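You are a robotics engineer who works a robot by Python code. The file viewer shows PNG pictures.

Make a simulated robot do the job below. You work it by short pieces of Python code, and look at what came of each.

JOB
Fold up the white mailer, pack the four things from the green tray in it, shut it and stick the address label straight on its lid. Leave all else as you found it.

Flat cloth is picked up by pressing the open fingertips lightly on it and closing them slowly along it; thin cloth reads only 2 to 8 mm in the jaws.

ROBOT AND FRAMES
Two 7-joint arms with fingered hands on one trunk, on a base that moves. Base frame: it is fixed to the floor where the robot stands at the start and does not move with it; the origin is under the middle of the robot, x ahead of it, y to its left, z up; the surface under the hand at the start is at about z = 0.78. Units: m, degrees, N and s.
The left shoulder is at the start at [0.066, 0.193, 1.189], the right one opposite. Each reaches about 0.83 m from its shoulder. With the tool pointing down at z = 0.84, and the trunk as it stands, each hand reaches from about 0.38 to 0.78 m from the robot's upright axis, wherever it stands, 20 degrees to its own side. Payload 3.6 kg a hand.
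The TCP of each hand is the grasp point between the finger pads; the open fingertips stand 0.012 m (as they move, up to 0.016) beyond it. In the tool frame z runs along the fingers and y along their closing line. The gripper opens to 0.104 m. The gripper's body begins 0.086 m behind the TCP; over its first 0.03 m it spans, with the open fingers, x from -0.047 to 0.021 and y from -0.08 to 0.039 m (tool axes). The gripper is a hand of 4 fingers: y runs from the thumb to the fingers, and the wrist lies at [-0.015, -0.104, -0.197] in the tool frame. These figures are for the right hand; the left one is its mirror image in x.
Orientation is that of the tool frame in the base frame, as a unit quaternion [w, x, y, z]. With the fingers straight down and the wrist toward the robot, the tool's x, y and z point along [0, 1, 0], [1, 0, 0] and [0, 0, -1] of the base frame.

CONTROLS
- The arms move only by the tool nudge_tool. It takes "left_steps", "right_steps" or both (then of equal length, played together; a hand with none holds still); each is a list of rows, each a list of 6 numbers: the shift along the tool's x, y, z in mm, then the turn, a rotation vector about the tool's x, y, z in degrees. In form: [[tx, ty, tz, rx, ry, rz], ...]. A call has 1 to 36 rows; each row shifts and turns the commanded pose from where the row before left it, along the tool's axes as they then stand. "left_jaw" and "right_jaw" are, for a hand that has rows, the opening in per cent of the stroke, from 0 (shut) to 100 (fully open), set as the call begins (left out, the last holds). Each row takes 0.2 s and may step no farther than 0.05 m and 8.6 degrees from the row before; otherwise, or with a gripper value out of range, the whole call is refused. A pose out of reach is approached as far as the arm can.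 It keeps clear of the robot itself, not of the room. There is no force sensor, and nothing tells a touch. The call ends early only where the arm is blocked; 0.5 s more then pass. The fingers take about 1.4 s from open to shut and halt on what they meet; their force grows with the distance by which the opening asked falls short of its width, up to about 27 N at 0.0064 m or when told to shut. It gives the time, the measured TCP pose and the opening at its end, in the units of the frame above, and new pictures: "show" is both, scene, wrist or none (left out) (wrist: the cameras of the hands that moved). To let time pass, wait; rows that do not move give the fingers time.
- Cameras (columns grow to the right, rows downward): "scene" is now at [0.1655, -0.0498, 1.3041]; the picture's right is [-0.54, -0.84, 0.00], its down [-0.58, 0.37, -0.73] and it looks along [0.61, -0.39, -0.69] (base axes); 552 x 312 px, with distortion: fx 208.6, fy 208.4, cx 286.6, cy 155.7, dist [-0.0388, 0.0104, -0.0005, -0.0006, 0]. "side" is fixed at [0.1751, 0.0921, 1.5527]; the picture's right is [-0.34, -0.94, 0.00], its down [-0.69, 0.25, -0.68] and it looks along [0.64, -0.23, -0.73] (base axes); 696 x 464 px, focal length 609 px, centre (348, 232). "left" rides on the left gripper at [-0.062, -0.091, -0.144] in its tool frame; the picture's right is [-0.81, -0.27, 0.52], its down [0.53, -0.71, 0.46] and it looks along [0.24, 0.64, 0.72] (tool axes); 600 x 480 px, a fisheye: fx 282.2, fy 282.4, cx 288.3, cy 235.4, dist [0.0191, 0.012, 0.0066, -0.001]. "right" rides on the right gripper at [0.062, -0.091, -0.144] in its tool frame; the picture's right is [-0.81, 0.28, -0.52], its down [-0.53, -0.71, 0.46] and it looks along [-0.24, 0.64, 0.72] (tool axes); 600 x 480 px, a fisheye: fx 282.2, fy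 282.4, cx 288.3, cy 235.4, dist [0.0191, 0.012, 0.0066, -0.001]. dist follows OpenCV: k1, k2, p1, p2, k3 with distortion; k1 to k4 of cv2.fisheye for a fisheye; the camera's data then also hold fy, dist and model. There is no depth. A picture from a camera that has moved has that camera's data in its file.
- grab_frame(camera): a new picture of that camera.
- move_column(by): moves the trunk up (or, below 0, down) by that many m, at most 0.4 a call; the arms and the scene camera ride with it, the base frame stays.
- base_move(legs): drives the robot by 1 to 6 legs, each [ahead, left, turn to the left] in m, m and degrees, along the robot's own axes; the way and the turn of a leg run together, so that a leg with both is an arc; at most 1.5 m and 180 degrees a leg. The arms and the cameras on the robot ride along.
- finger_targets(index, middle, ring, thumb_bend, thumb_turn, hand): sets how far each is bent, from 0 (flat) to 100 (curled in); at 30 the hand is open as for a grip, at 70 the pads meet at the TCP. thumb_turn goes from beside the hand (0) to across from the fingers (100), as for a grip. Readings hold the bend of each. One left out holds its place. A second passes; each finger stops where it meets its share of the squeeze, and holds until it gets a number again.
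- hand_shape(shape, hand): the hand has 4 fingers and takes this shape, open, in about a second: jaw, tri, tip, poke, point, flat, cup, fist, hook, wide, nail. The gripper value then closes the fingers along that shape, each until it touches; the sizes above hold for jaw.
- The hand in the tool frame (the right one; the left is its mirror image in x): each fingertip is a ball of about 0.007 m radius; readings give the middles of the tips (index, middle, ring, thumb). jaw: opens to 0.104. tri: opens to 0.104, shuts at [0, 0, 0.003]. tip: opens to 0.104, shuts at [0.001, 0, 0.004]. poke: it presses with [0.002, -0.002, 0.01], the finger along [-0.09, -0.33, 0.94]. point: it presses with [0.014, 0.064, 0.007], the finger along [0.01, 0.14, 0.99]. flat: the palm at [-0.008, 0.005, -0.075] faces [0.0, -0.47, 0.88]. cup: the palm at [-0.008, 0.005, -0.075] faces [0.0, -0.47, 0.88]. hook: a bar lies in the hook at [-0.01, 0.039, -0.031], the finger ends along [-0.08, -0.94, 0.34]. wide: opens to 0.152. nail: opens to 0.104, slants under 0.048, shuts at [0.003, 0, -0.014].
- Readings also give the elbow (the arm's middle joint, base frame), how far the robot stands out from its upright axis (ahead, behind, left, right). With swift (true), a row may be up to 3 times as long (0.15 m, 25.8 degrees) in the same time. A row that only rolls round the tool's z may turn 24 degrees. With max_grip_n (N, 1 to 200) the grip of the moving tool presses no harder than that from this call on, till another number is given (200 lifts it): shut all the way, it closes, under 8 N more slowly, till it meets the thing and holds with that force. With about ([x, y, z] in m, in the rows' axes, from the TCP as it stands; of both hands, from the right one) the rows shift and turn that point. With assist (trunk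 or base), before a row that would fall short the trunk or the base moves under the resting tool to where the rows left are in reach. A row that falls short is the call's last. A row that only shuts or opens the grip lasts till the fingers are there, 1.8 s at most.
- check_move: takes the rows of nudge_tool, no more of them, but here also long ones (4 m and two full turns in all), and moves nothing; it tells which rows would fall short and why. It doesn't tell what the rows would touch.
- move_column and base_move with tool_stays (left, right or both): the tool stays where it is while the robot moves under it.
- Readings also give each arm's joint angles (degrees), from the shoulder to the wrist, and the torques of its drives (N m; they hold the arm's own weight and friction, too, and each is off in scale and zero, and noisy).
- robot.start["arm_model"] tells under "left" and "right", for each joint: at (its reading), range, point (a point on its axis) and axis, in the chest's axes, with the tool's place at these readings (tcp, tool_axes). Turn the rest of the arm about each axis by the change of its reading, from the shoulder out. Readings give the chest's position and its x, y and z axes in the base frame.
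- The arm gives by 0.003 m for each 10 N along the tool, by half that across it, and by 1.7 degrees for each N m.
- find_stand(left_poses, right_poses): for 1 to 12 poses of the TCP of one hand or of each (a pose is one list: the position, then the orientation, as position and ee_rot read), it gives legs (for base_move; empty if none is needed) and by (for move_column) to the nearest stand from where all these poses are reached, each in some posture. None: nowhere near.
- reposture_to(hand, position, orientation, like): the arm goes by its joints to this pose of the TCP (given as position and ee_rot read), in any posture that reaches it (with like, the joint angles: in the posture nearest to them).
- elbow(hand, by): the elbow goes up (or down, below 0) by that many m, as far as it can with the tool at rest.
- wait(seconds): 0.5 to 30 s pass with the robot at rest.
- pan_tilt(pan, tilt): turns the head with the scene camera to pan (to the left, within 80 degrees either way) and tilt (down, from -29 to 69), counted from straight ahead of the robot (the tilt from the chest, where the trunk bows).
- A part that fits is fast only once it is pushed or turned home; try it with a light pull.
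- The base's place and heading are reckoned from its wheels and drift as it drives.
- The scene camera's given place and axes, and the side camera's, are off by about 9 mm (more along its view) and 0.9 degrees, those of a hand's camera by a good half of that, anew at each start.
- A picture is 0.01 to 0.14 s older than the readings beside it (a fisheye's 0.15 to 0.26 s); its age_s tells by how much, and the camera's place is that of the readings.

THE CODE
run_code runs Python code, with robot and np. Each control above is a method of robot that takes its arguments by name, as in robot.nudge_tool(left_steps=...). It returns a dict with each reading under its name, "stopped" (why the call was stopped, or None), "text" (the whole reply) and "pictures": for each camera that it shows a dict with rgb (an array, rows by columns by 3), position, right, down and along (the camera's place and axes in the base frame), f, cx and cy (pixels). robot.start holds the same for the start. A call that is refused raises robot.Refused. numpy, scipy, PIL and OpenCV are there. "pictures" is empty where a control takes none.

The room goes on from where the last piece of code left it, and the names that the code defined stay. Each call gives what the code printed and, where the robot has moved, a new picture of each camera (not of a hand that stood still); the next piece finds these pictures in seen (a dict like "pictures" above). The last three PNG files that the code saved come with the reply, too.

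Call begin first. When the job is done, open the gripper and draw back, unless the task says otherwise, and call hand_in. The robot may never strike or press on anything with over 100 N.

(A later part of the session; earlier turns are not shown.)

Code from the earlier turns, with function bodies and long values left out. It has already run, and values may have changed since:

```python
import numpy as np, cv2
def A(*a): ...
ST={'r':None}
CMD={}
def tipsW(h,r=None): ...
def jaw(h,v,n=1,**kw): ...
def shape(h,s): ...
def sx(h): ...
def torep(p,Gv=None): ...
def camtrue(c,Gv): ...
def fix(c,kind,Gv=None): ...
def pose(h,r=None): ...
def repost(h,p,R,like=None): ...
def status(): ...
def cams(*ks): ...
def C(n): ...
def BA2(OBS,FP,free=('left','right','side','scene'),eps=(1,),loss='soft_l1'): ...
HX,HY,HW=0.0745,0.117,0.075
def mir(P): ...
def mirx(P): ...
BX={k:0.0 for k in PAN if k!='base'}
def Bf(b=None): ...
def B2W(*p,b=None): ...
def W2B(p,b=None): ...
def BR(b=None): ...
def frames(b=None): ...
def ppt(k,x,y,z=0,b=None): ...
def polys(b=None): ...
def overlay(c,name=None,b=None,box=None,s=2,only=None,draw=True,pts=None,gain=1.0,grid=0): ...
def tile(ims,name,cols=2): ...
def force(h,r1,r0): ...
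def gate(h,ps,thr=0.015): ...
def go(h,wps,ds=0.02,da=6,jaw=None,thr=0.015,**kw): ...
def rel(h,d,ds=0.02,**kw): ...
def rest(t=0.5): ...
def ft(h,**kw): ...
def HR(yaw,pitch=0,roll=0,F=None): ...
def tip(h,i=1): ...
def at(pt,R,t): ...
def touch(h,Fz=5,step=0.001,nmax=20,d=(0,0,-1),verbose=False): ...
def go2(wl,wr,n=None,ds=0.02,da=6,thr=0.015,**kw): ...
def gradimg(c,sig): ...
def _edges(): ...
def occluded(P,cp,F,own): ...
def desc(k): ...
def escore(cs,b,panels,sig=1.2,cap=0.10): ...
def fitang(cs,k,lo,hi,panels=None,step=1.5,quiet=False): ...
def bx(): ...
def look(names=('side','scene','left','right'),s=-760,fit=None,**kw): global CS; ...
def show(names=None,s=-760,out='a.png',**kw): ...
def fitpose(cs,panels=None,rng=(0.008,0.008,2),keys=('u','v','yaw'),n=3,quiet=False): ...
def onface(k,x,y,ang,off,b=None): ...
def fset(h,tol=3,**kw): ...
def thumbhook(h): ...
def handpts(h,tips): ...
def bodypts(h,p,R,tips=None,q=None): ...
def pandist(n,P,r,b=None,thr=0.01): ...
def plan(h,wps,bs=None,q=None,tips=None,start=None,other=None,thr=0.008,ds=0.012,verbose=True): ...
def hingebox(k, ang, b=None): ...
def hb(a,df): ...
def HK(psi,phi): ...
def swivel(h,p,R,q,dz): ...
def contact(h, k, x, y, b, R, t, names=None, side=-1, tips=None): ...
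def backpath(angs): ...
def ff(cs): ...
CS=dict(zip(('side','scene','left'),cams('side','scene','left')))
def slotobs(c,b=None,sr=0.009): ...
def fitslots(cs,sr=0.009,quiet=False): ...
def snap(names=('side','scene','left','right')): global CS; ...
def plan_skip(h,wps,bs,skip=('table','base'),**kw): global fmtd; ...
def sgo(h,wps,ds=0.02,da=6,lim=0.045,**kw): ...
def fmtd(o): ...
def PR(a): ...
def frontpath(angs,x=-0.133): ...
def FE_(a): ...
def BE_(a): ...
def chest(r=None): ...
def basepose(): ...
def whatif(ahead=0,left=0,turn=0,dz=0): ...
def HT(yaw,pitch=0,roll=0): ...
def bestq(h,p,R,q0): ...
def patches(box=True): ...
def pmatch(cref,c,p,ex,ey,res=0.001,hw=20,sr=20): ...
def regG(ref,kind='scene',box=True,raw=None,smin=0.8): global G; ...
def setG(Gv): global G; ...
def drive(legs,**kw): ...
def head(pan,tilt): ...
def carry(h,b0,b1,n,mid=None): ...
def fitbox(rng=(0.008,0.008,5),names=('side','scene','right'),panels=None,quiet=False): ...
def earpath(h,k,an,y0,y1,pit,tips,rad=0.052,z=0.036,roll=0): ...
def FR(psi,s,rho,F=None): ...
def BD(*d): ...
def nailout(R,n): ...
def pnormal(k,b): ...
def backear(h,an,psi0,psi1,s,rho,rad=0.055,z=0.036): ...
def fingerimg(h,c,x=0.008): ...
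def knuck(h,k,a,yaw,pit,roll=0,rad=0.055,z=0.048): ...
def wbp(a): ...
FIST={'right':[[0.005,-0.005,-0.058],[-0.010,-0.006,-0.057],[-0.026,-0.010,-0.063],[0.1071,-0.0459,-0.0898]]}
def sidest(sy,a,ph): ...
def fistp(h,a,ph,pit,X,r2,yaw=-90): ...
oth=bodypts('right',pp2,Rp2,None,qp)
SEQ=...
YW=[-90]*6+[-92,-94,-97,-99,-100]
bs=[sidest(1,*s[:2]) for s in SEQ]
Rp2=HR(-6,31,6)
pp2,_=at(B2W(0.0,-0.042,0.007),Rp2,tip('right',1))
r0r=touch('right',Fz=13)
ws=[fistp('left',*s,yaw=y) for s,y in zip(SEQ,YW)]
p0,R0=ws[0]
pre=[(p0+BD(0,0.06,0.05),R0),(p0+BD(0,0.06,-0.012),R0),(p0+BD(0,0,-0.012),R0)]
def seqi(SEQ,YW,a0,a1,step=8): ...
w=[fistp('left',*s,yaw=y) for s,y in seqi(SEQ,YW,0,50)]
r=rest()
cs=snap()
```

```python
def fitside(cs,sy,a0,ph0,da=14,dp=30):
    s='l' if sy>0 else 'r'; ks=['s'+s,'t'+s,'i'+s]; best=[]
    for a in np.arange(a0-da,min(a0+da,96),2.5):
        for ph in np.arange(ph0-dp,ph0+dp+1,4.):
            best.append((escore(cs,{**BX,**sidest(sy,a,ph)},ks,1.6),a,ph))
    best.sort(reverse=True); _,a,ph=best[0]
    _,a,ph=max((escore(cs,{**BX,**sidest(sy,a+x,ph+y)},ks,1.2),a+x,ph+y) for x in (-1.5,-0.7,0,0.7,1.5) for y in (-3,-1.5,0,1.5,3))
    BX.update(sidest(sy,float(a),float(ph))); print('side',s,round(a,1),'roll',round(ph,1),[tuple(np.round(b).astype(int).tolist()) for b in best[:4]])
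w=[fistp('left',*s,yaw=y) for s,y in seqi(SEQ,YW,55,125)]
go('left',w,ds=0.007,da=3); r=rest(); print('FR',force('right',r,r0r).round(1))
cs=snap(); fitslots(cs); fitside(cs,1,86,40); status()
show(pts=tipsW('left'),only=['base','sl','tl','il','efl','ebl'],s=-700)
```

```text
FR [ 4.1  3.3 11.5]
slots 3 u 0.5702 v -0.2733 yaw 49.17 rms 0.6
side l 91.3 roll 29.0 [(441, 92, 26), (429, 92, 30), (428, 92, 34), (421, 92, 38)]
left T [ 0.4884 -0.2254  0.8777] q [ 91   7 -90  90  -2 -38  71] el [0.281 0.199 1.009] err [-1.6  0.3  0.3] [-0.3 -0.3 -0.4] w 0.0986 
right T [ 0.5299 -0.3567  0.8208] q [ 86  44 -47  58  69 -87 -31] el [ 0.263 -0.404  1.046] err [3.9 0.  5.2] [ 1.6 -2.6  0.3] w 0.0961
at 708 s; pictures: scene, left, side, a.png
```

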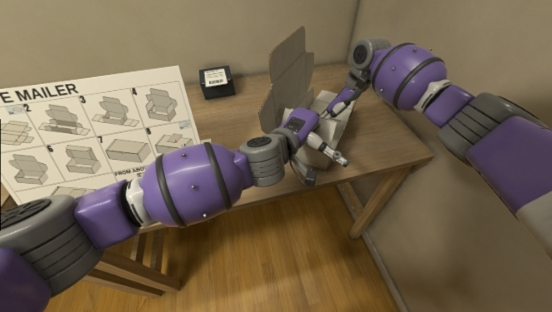

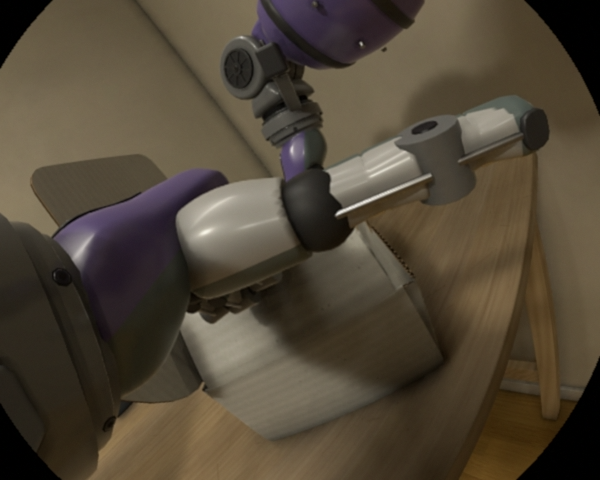

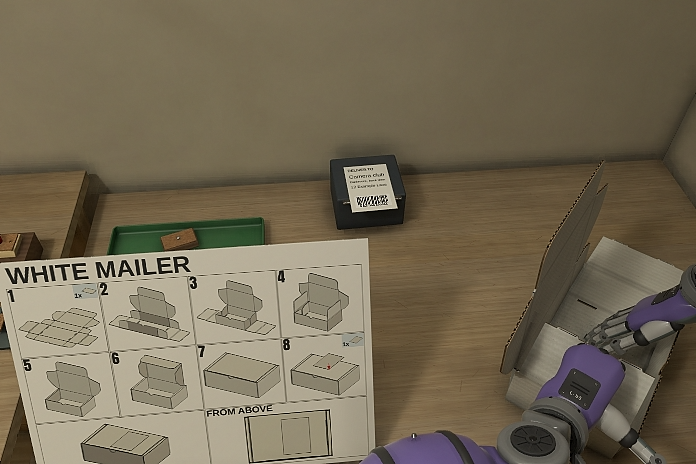

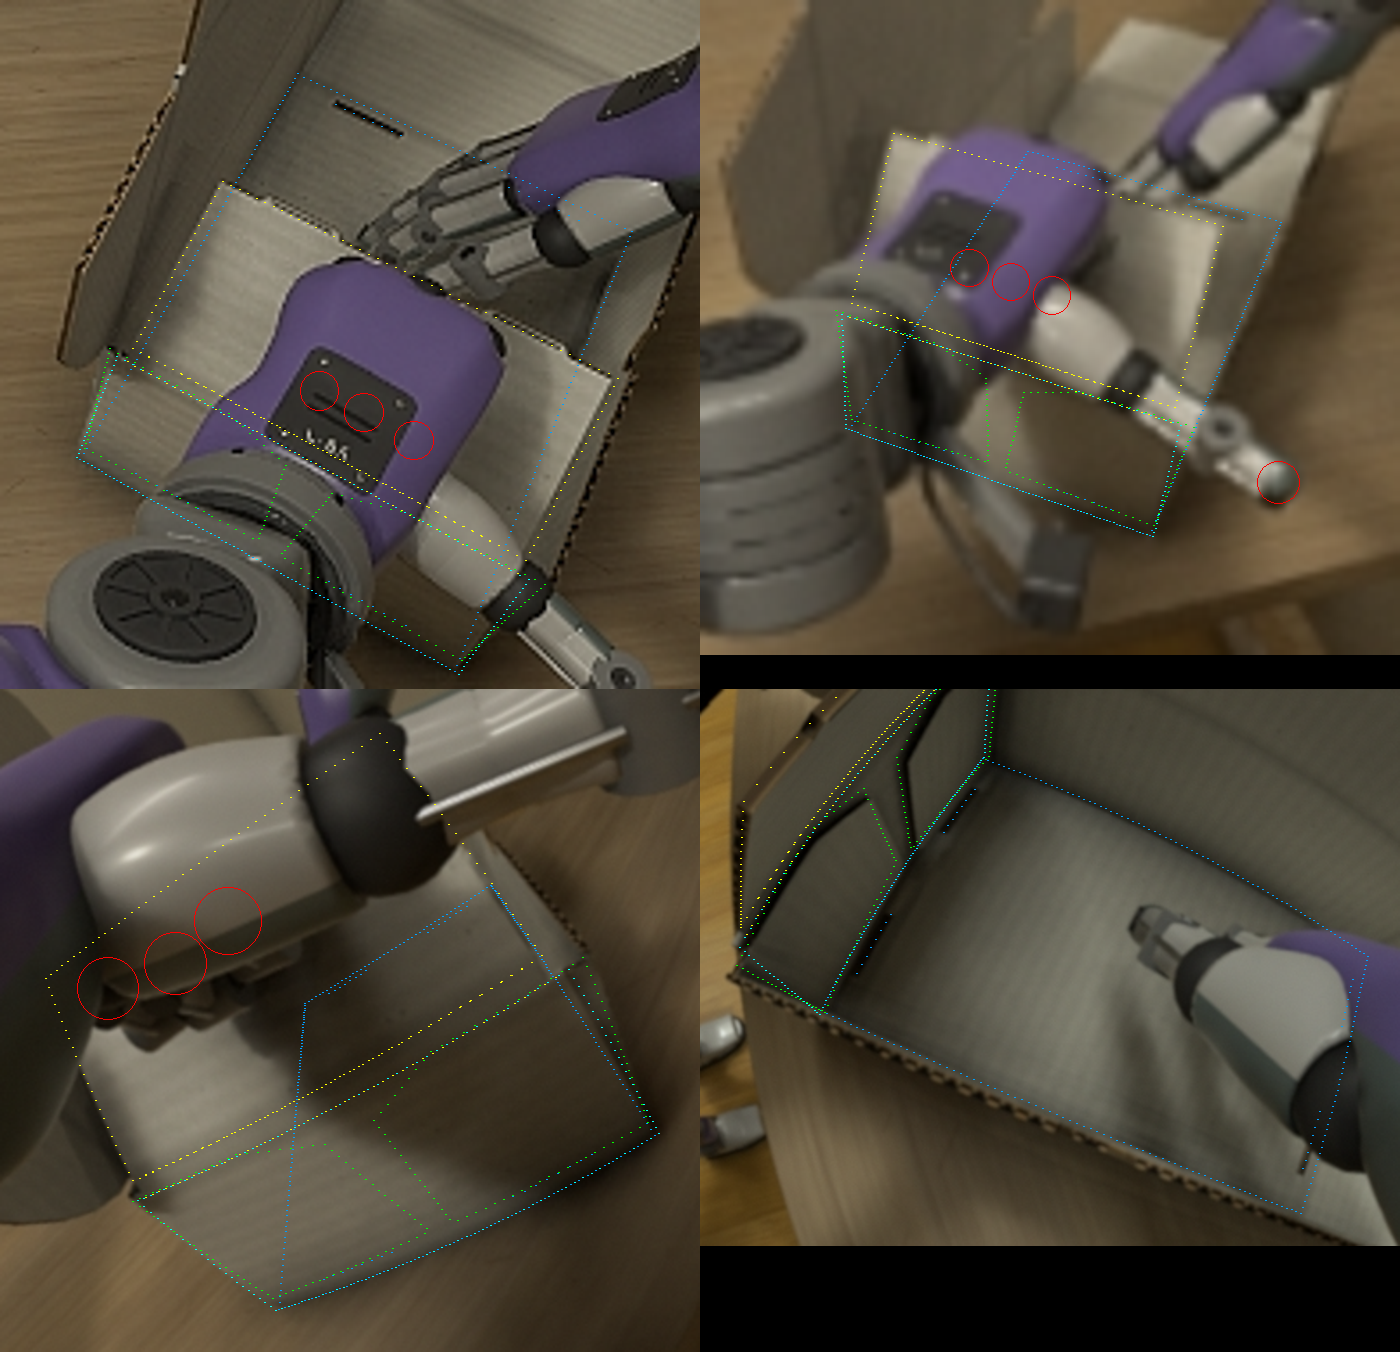

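```python
w=[fistp('left',*s,yaw=y) for s,y in seqi(SEQ,YW,130,190)]
go('left',w,ds=0.006,da=3); r=rest(); print('FR',force('right',r,r0r).round(1))
cs=snap(); fitslots(cs); fitside(cs,1,86,95); status()
show(pts=tipsW('left'),only=['base','sl','tl','il','efl','ebl'],s=-700)
```

```text
FR [ 4.8  3.6 11.2]
slots 2 u 0.5706 v -0.2744 yaw 49.20 rms 0.3
side l 88.5 roll 98.0 [(314, 87, 101), (302, 90, 97), (301, 87, 97), (299, 92, 97)]
left T [ 0.5057 -0.233   0.8286] q [104  -6 -99  65  56 -37  33] el [0.306 0.125 1.074] err [-0.6 -1.7  0.2] [-0.3 -0.4 -0.4] w 0.0986 
right T [ 0.5302 -0.3565  0.8209] q [ 86  44 -47  58  69 -87 -31] el [ 0.263 -0.404  1.046] err [4.2 0.2 5.3] [ 1.7 -2.6  0.3] w 0.0961
at 712 s; pictures: scene, left, side, a.png
```

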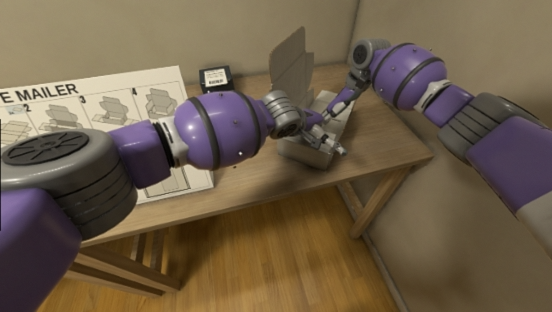

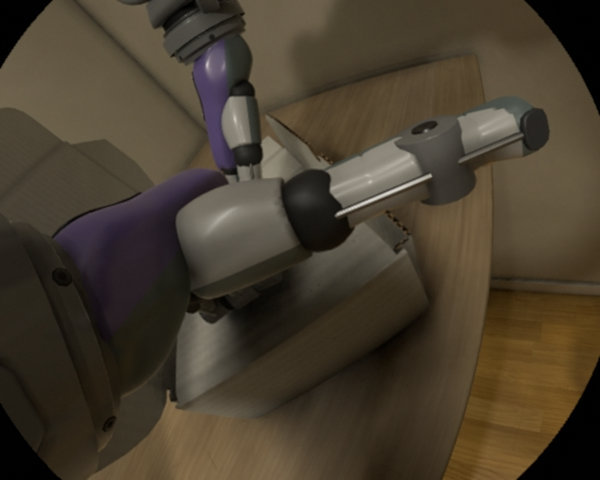

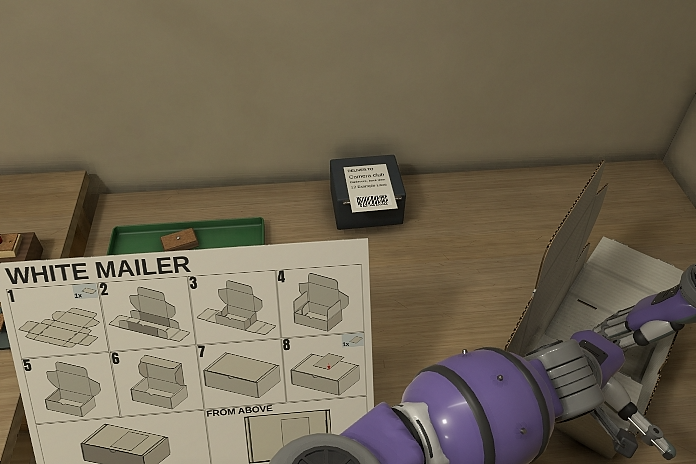

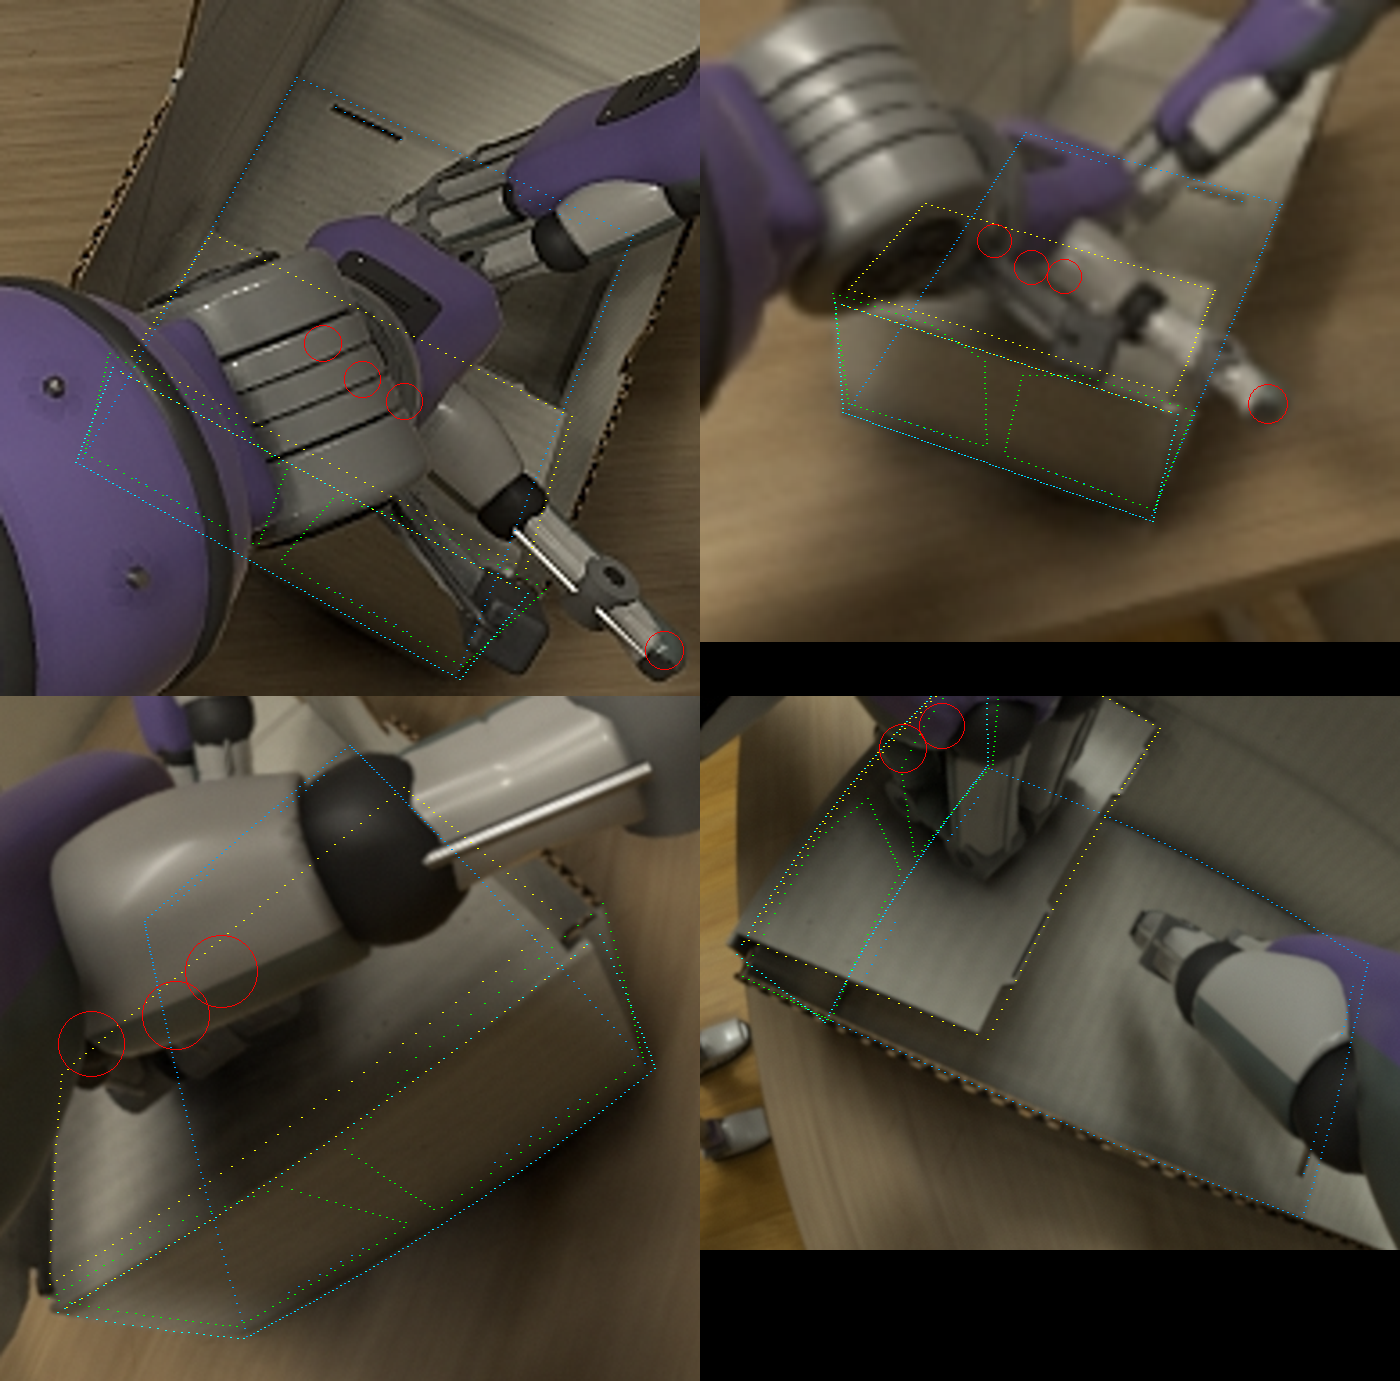

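```python
w2=[fistp('left',*s,yaw=y) for s,y in seqi(SEQ,YW,197,218,step=7)]
go('left',w2,ds=0.005,da=3); r=rest()
cs=snap(); fitside(cs,1,84,122,dp=20); status()
show(pts=tipsW('left'),only=['base','sl','tl','il','efl','ebl'],s=-600,out='b.png')
back=[fistp('left',a,ph,pit,-0.004,0.052,yaw=y) for a,ph,pit,y in ((88,110,-3,-99),(82,95,-10,-97),(72,85,-18,-95),(62,75,-25,-93),(52,62,-33,-92))]
back.append((back[-1][0]+BD(0,0.04,0.015),None))
go('left',back,ds=0.01,da=4); rest()
cs=snap(); fitslots(cs); fitside(cs,1,64,80,da=16); status()
show(pts=tipsW('left'),only=['base','sl','tl','il','efl','ebl'],s=-700)
```

```text
side l 86.5 roll 118.0 [(334, 85, 118), (333, 85, 122), (327, 85, 114), (324, 88, 118)]
left T [ 0.5017 -0.2254  0.8123] q [101 -14 -91  51  68 -49  13] el [0.295 0.089 1.066] err [ 0.2 -1.  -0.5] [-0.1  0.1 -0.2] w 0.0986 
right T [ 0.5301 -0.3567  0.8208] q [ 86  44 -47  58  69 -87 -31] el [ 0.263 -0.404  1.046] err [ 4.2 -0.   5.2] [ 1.7 -2.6  0.3] w 0.0961 
slots 2 u 0.5704 v -0.2747 yaw 49.29 rms 0.5
side l 67.3 roll 67.5 [(525, 68, 66), (523, 66, 70), (515, 68, 70), (506, 68, 62)]
left T [ 0.4139 -0.1601  0.8766] q [ 79  21 -84 114  -3 -48  61] el [0.23  0.269 0.968] err [-1.  -0.1 -1.3] [-0.  -0.1 -0.3] w 0.0986 
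right T [ 0.53   -0.3566  0.8208] q [ 86  44 -47  58  69 -87 -31] el [ 0.264 -0.401  1.042] err [4.  0.1 5.2] [ 1.6 -2.8  0.3] w 0.0961
at 719 s; pictures: scene, left, side, b.png, a.png
```

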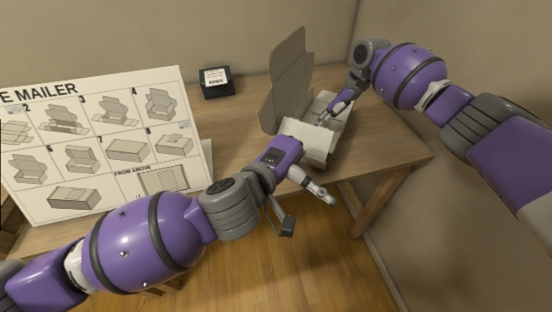

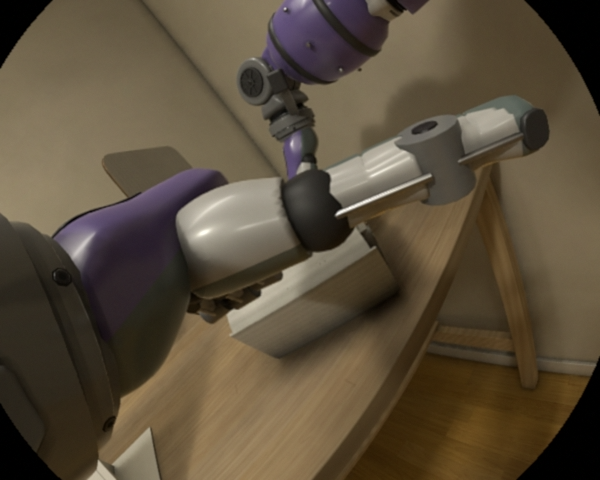

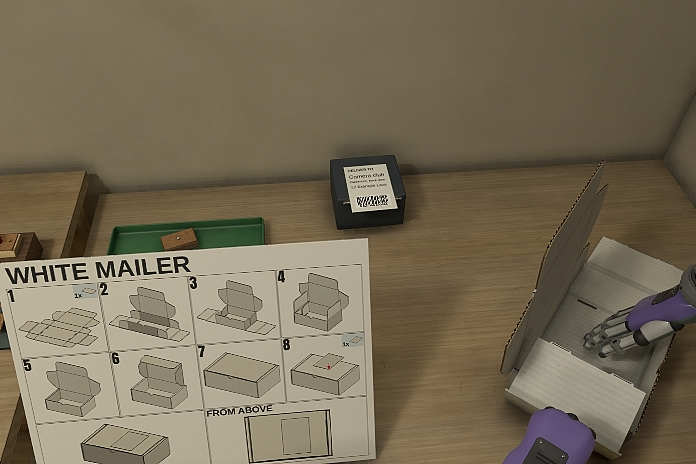

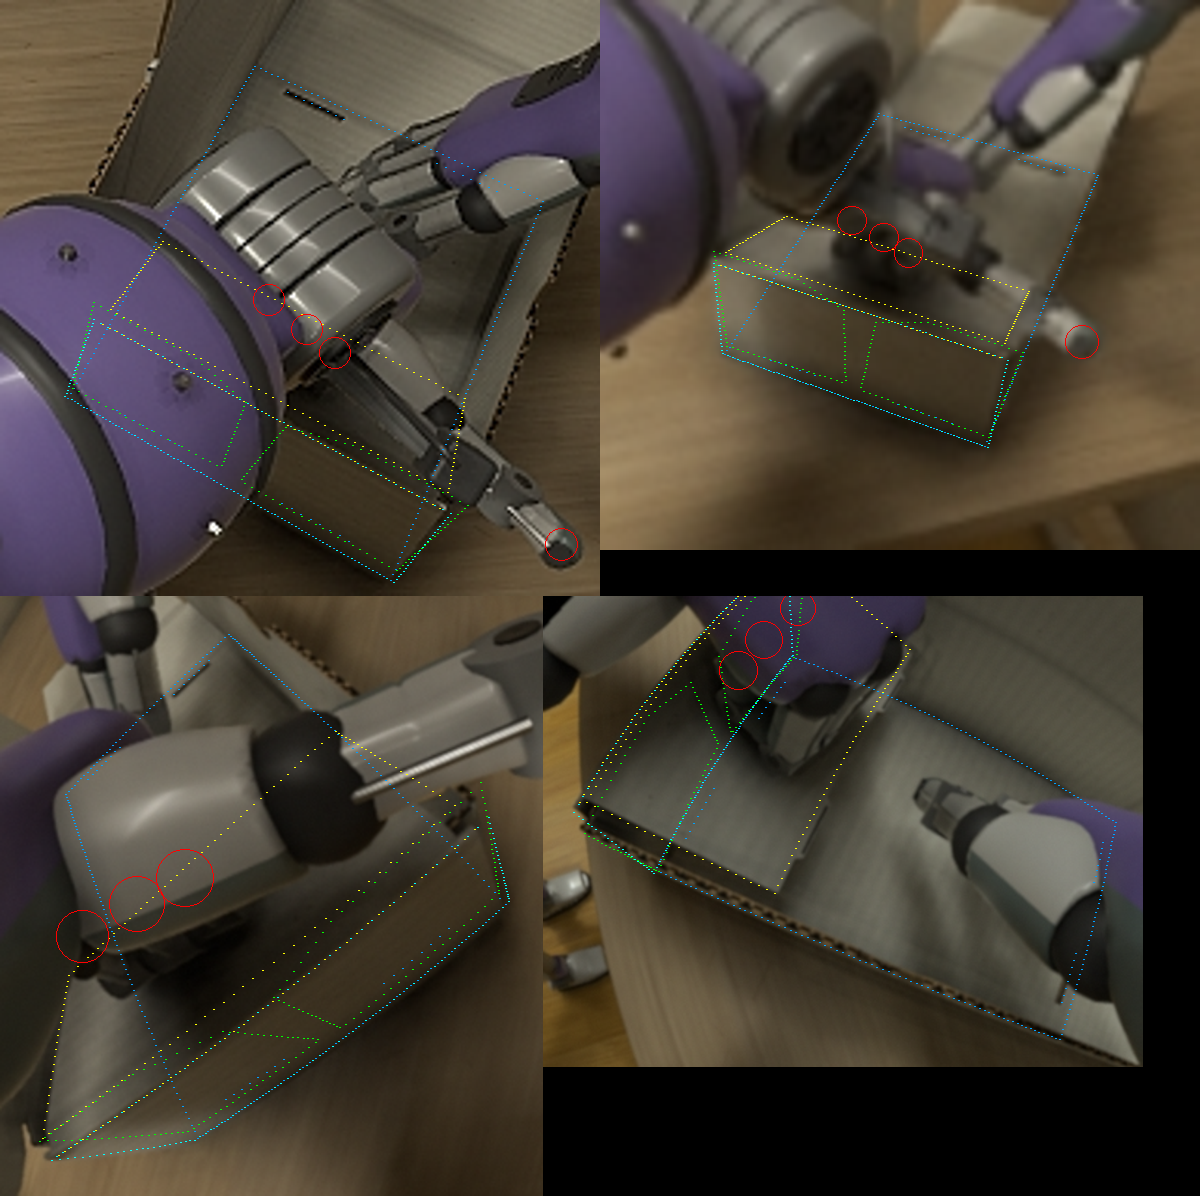

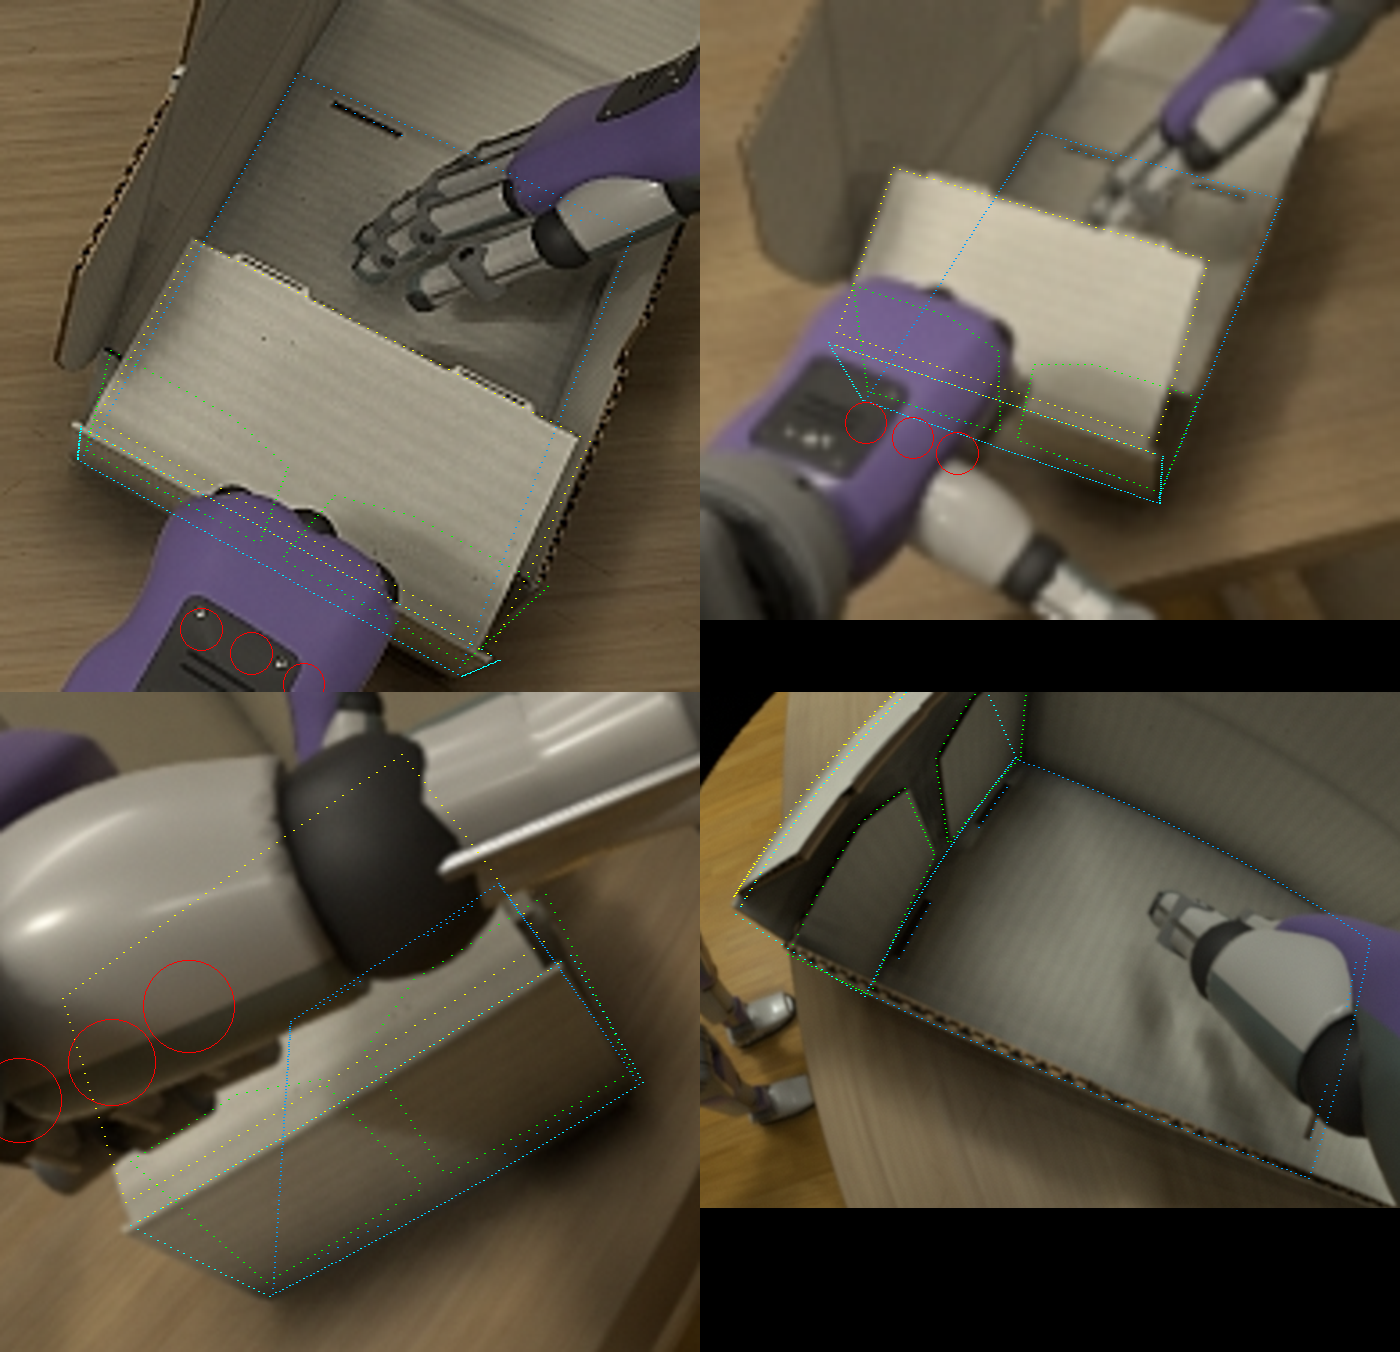

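```python
src='''
def JAW(h,v):
    f=v/100.; t=[[0.006,0.007+0.052*f,0.004],[-0.011,0.007+0.052*f,0.004],[-0.0275,0.008+0.052*f,0.0],[0,-0.008-0.052*f,0.003]]
    return [[a*sx(h),b,c] for a,b,c in t]
def pinchp(h,sy,a,ph,r2=0.043,zt=0.035,X=-0.008,gap=0.0,dy=0):
    s='l' if sy>0 else 'r'; b={**BX,**sidest(sy,a,ph)}; off=-(0.0027+0.007+gap)
    F=W2B(ppt('i'+s,X,sy*(0.198+r2),off,b)); T=W2B(ppt('s'+s,X,sy*(HY+zt),off,b))
    d=F-T; D=np.linalg.norm(d); pit=-np.degrees(np.arctan2(d[2],-sy*d[1])); v=(D-0.015)/0.104*100
    R=HR(-90*sy+dy,pit); p=B2W((F+T)/2)-R@A(0,0,0.0035); return p,R,v,pit
'''
open('lib19.py','w').write(src); exec(src)
STS=[(67,67.5),(78,72),(90,80),(90,100),(90,120),(90,140),(90,160),(90,178)]
q=A(ST['r']['left_joint angles']); cur=None
for i,(a,ph) in enumerate(STS):
    p,R,v,pit=pinchp('left',1,a,ph)
    if cur is None: q,e=bestq('left',p,R,A(54,20,-84,93,-96,-38,124)); cur=(p,R)
    BX.update(sidest(1,a,ph)); print((a,ph),'jaw %.0f pit %.0f'%(v,pit),end=' '); q=plan('left',[(p,R)],q=q,start=(p,R) ,tips=JAW('left',v),thr=0.008)
BX.update(sidest(1,67,67.5))
```

```text
(67, 67.5) jaw 68 pit -78 0 q [  64    8  -86   72 -111  -50  148]    | index_tip/il:-1 middle_tip/il:-1 thumb_tip/sl:1 ring_tip/il:3
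(78, 72) jaw 67 pit -64 0 q [ 62   9 -76  82 -93 -29 126]    | middle_tip/il:-1 index_tip/il:-1 thumb_tip/sl:1 ring_tip/il:3
(90, 80) jaw 65 pit -48 0 q [ 71   8 -79  87 -39 -29  83]    | index_tip/il:-1 middle_tip/il:-1 thumb_tip/sl:1 thumb_tip/efl:1 ring_tip/il:3
(90, 100) jaw 57 pit -38 0 q [ 82   8 -87  88 -15 -36  74]    | index_tip/il:-1 middle_tip/il:-1 thumb_tip/sl:1 thumb_tip/efl:1 ring_tip/il:3 index/il:8
(90, 120) jaw 48 pit -27 0 q [ 91   5 -93  86   5 -41  68]    | middle_tip/il:-1 index_tip/il:-1 thumb_tip/sl:1 thumb_tip/efl:1 ring_tip/il:2 index/il:7
(90, 140) jaw 37 pit -16 0 q [ 99   1 -97  82  26 -44  61]    | index_tip/il:-1 middle_tip/il:-1 thumb_tip/sl:1 thumb_tip/efl:1 ring_tip/il:2 index/il:7
(90, 160) jaw 25 pit -4 0 q [ 105   -4 -100   74   47  -46   50]    | middle_tip/il:-1 index_tip/il:-1 thumb_tip/sl:1 thumb_tip/efl:1 ring_tip/il:1 index/il:6 middle/il:8
(90, 178) jaw 13 pit 7 0 q [ 107  -10 -100   62   66  -52   36]    | middle_tip/il:-1 index_tip/il:-1 thumb_tip/sl:0 thumb_tip/efl:1 ring_tip/il:1 thumb/sl:3 thumb/efl:3 index/il:6
at 719 s; pictures: none, as the robot has not moved
```

```python
p0,R0,v0,_=pinchp('left',1,67,67.5)
rel('left',BD(0,0.04,0.0)); 
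go('left',[(p0-R0[:,2]*0.075+A(0,0,0.03),HR(-90,-60))])
shape('left','jaw'); jaw('left',86,max_grip_n=200); rest()
pre=[(p0-R0[:,2]*0.05+A(0,0,0.008),R0),(p0+A(0,0,0.006),R0)]
plan('left',pre,thr=0.012)
go('left',pre,ds=0.012); rest()
cs=snap(); print(W2B(tipsW('left'))); status()
show(pts=tipsW('left'),only=['base','sl','tl','il','efl','ebl'],s=-700)
```

```text
0 q [  53   16  -74   88 -120  -40  145]    | 
1 q [  58    7  -76   73 -122  -43  151]    | thumb_tip/sl:4 index_tip/il:8 middle_tip/il:8
[[-0.0134  0.1181  0.1259]
 [ 0.0038  0.1186  0.1254]
 [ 0.0202  0.1222  0.127 ]
 [-0.0068  0.1415  0.0234]]
left T [ 0.4648 -0.1934  0.8588] q [  60    8  -77   73 -120  -44  150] el [0.17  0.191 0.893] err [ 1.1  0.  -1.4] [-0.1 -0.2 -0.2] w 0.0899 table:0.025(wrist)
right T [ 0.5299 -0.3567  0.8208] q [ 86  44 -47  58  69 -87 -31] el [ 0.263 -0.401  1.044] err [ 4.  -0.1  5.2] [ 1.6 -2.8  0.3] w 0.0961
at 726 s; pictures: scene, left, side, a.png
```

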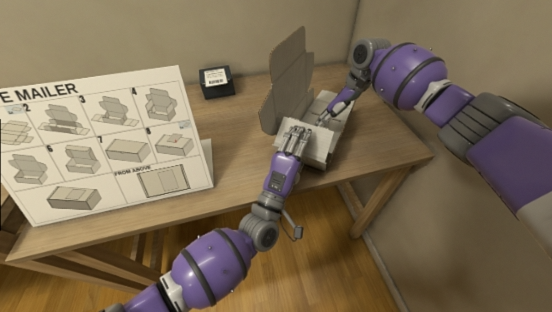

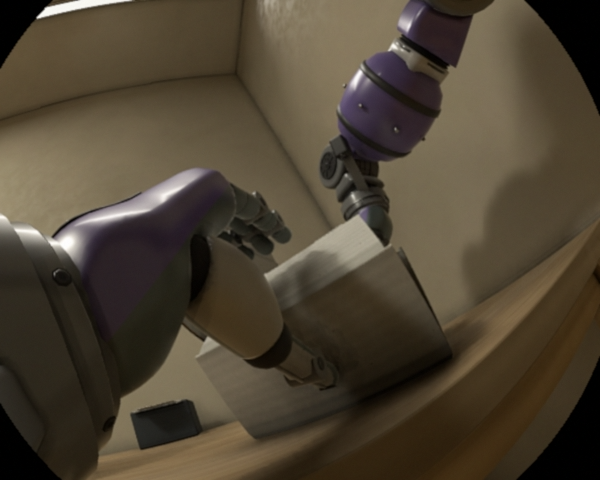

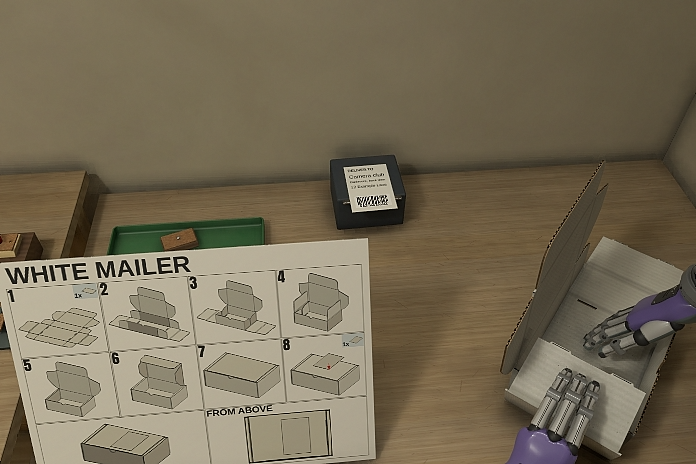

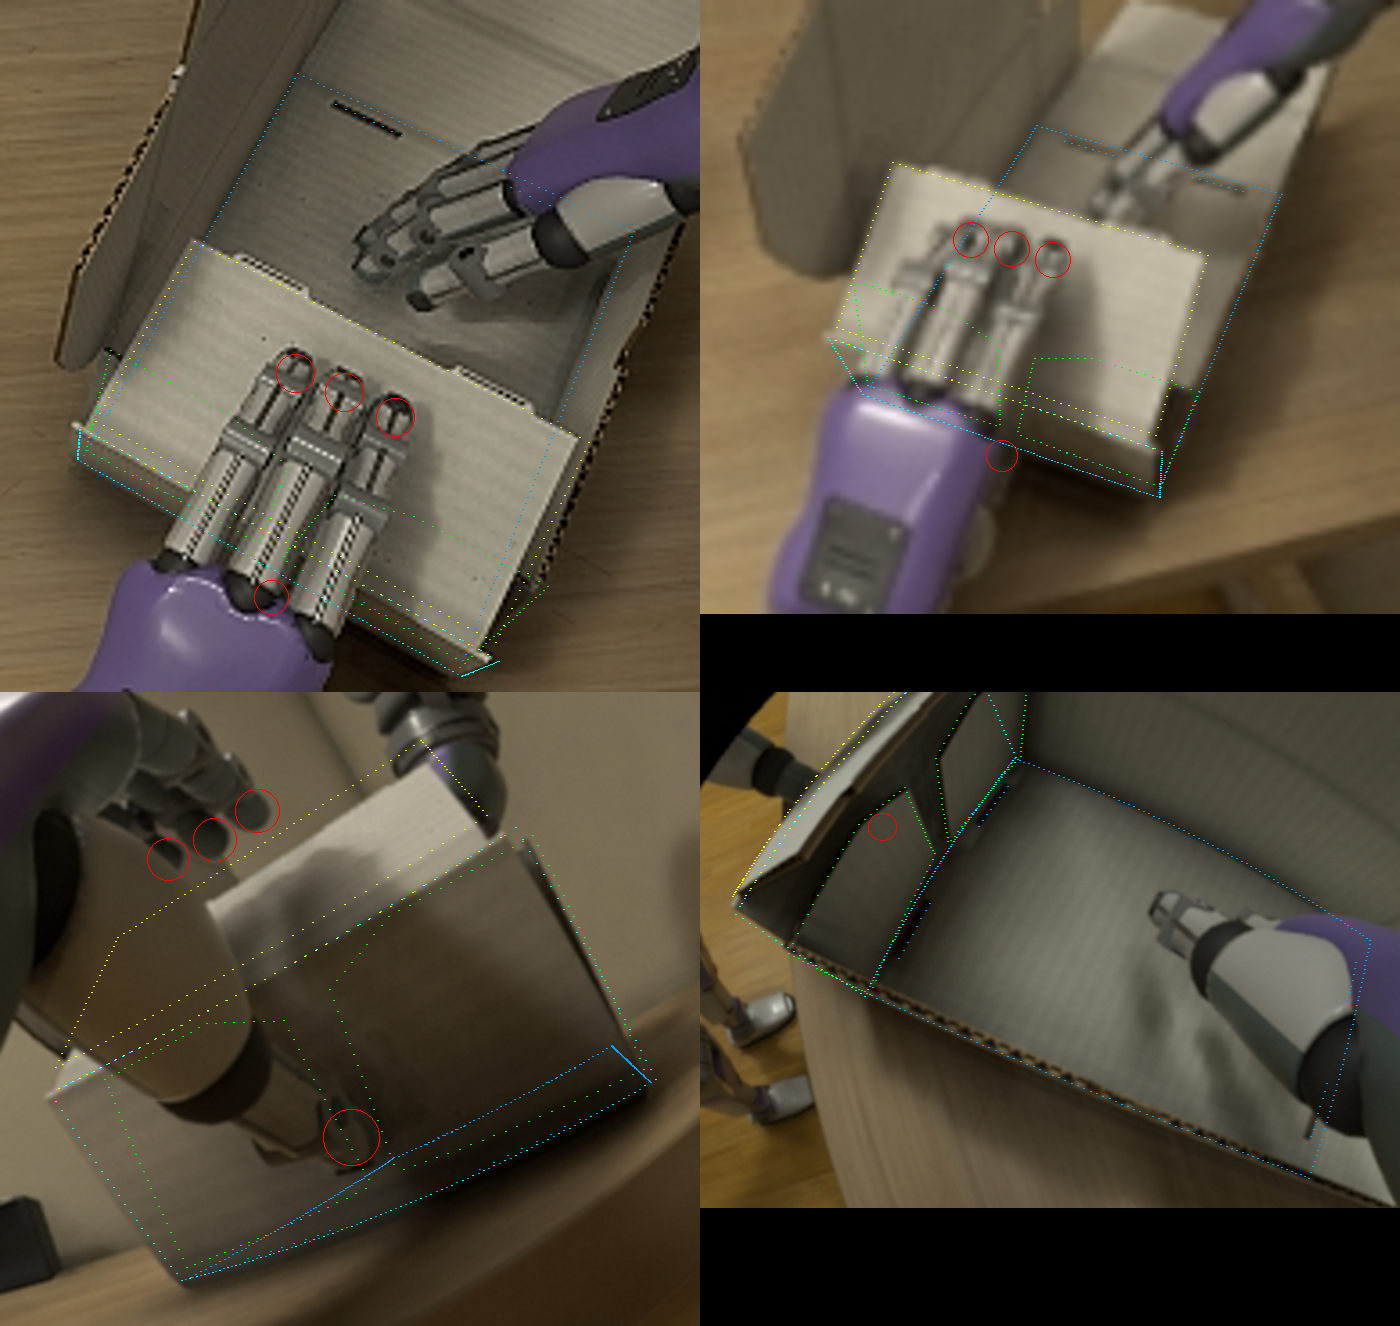

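```python
def rollstep(h,sy,sts,**kw):
    for a,ph in sts:
        p,R,v,pit=pinchp(h,sy,a,ph,**kw); r=go(h,[(p,R)],ds=0.004,da=2.2,jaw=float(max(v,0)),thr=0.004)
        if r['stopped']: break
    r=rest(); print('jaw cmd %.1f mm'%(v*1.04),'read',r[h+'_width'],'tips B',W2B(tipsW(h)).round(4).tolist())
rollstep('left',1,[(67,67.5),(74,70),(82,74),(88,80),(91,90)])
cs=snap(); fitside(cs,1,88,90,da=10,dp=16)
rollstep('left',1,[(91,100),(91,110),(91,120),(91,130)])
cs=snap(); fitslots(cs); fitside(cs,1,88,128,da=10,dp=16); status()
show(pts=tipsW('left'),only=['base','sl','tl','il','efl','ebl'],s=-700)
```

```text
jaw cmd 63.8 mm read 0.0538 tips B [[-0.0148, 0.0728, 0.0825], [0.0015, 0.0719, 0.083], [0.0187, 0.0784, 0.0829], [-0.0098, 0.1235, 0.0382]]
side l 88.7 roll 91.5 [(398, 88, 90), (395, 88, 94), (389, 88, 98), (385, 88, 86)]
jaw cmd 44.3 mm read 0.0413 tips B [[-0.0132, 0.0702, 0.0531], [0.0034, 0.0709, 0.053], [0.0199, 0.0738, 0.0563], [-0.0076, 0.124, 0.034]]
slots 2 u 0.5705 v -0.2747 yaw 49.39 rms 0.5
side l 88.7 roll 122.5 [(339, 88, 124), (336, 88, 120), (330, 88, 116), (330, 88, 112)]
left T [ 0.4908 -0.216   0.83  ] q [ 92   3 -91  84  17 -44  59] el [0.284 0.178 1.015] err [ 1.  -0.1 -1.8] [-0.1 -0.1 -0.2] w 0.0413 
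right T [ 0.53   -0.3568  0.8208] q [ 86  44 -47  58  69 -87 -31] el [ 0.267 -0.403  1.044] err [ 4.  -0.2  5.2] [ 1.6 -2.8  0.2] w 0.0961
at 738 s; pictures: scene, left, side, a.png
```

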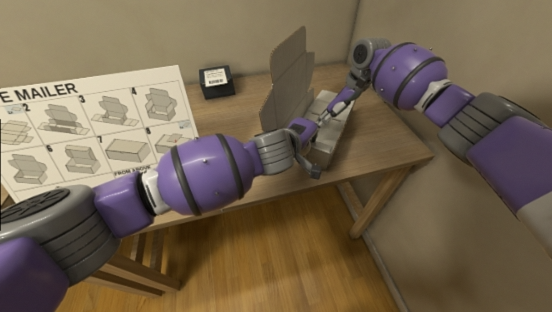

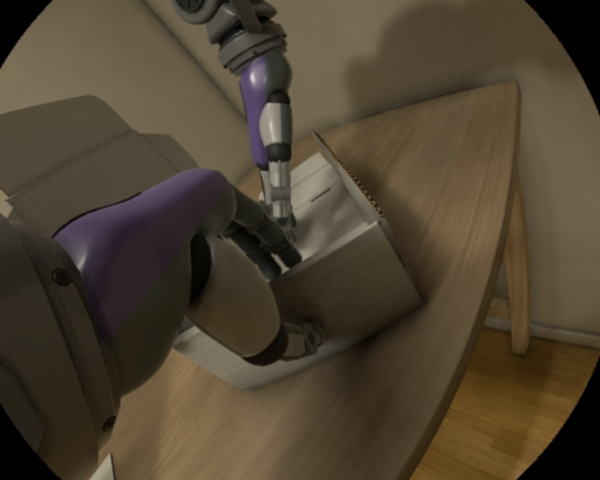

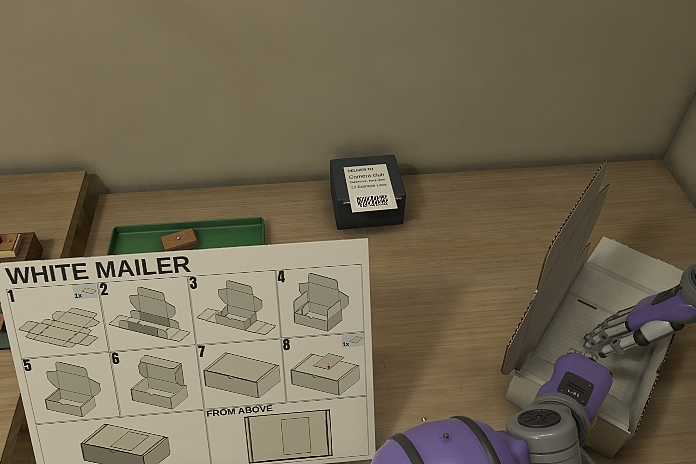

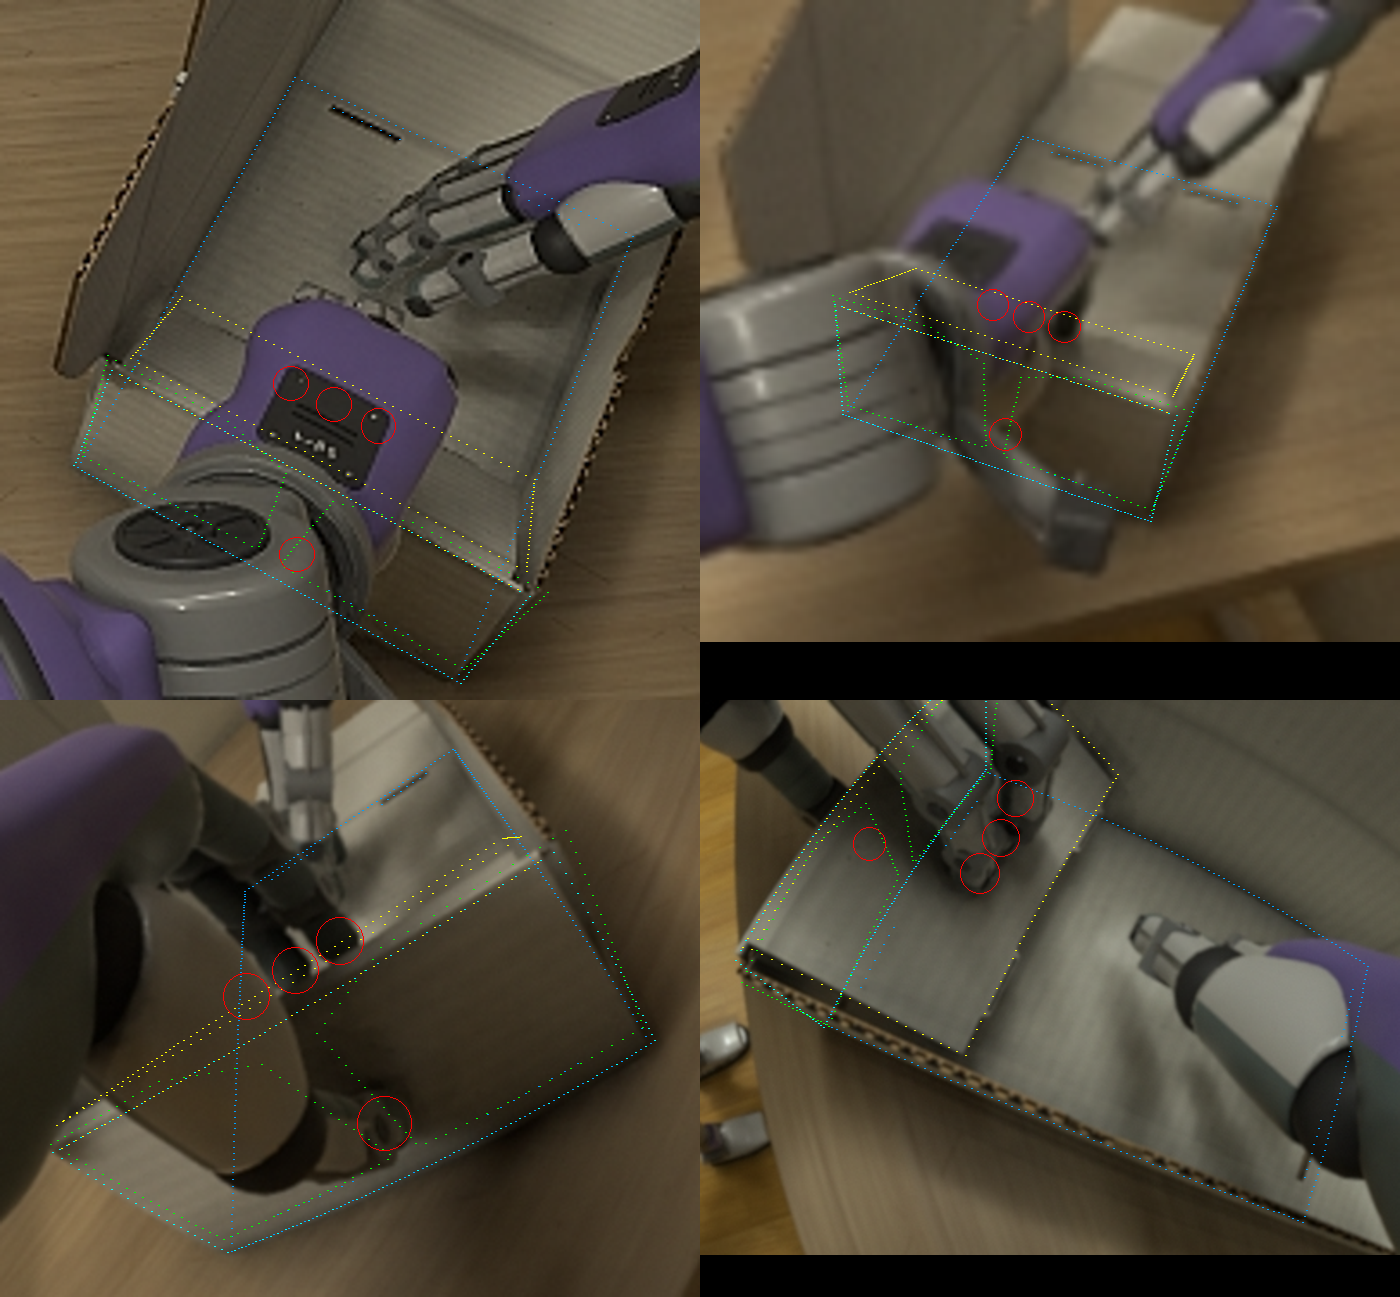

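```python
rollstep('left',1,[(90.5,140),(90.5,150),(90.5,158),(90.5,166)])
cs=snap(); fitside(cs,1,88,160,da=8,dp=16); status()
c=CS['right']; tile([overlay(c,None,s=-800,only=['sl','tl','il'],draw=False,gain=1.6),overlay(c,None,s=-800,only=['sl','tl','il'],gain=1.6),overlay(CS['left'],None,s=-700,only=['sl','tl','il'],draw=False,gain=1.4),overlay(CS['side'],None,s=-700,only=['sl','tl','il','base'],draw=False)],'a.png')
```

```text
jaw cmd 21.5 mm read 0.0239 tips B [[-0.0146, 0.0907, 0.0362], [0.0017, 0.0893, 0.0361], [0.0186, 0.0895, 0.0394], [-0.0086, 0.1241, 0.036]]
side l 84.3 roll 141.0 [(287, 85, 144), (282, 82, 144), (273, 85, 148), (271, 90, 144)]
left T [ 0.4825 -0.2115  0.8221] q [101  -5 -94  71  50 -52  42] el [0.301 0.134 1.063] err [-0.7 -1.1  0.4] [-0.3 -0.5 -0.2] w 0.0239 
right T [ 0.5302 -0.3566  0.8209] q [ 86  44 -47  58  69 -87 -31] el [ 0.267 -0.403  1.044] err [4.2 0.1 5.3] [ 1.7 -2.8  0.1] w 0.0961
at 744 s; pictures: scene, left, side, a.png
```

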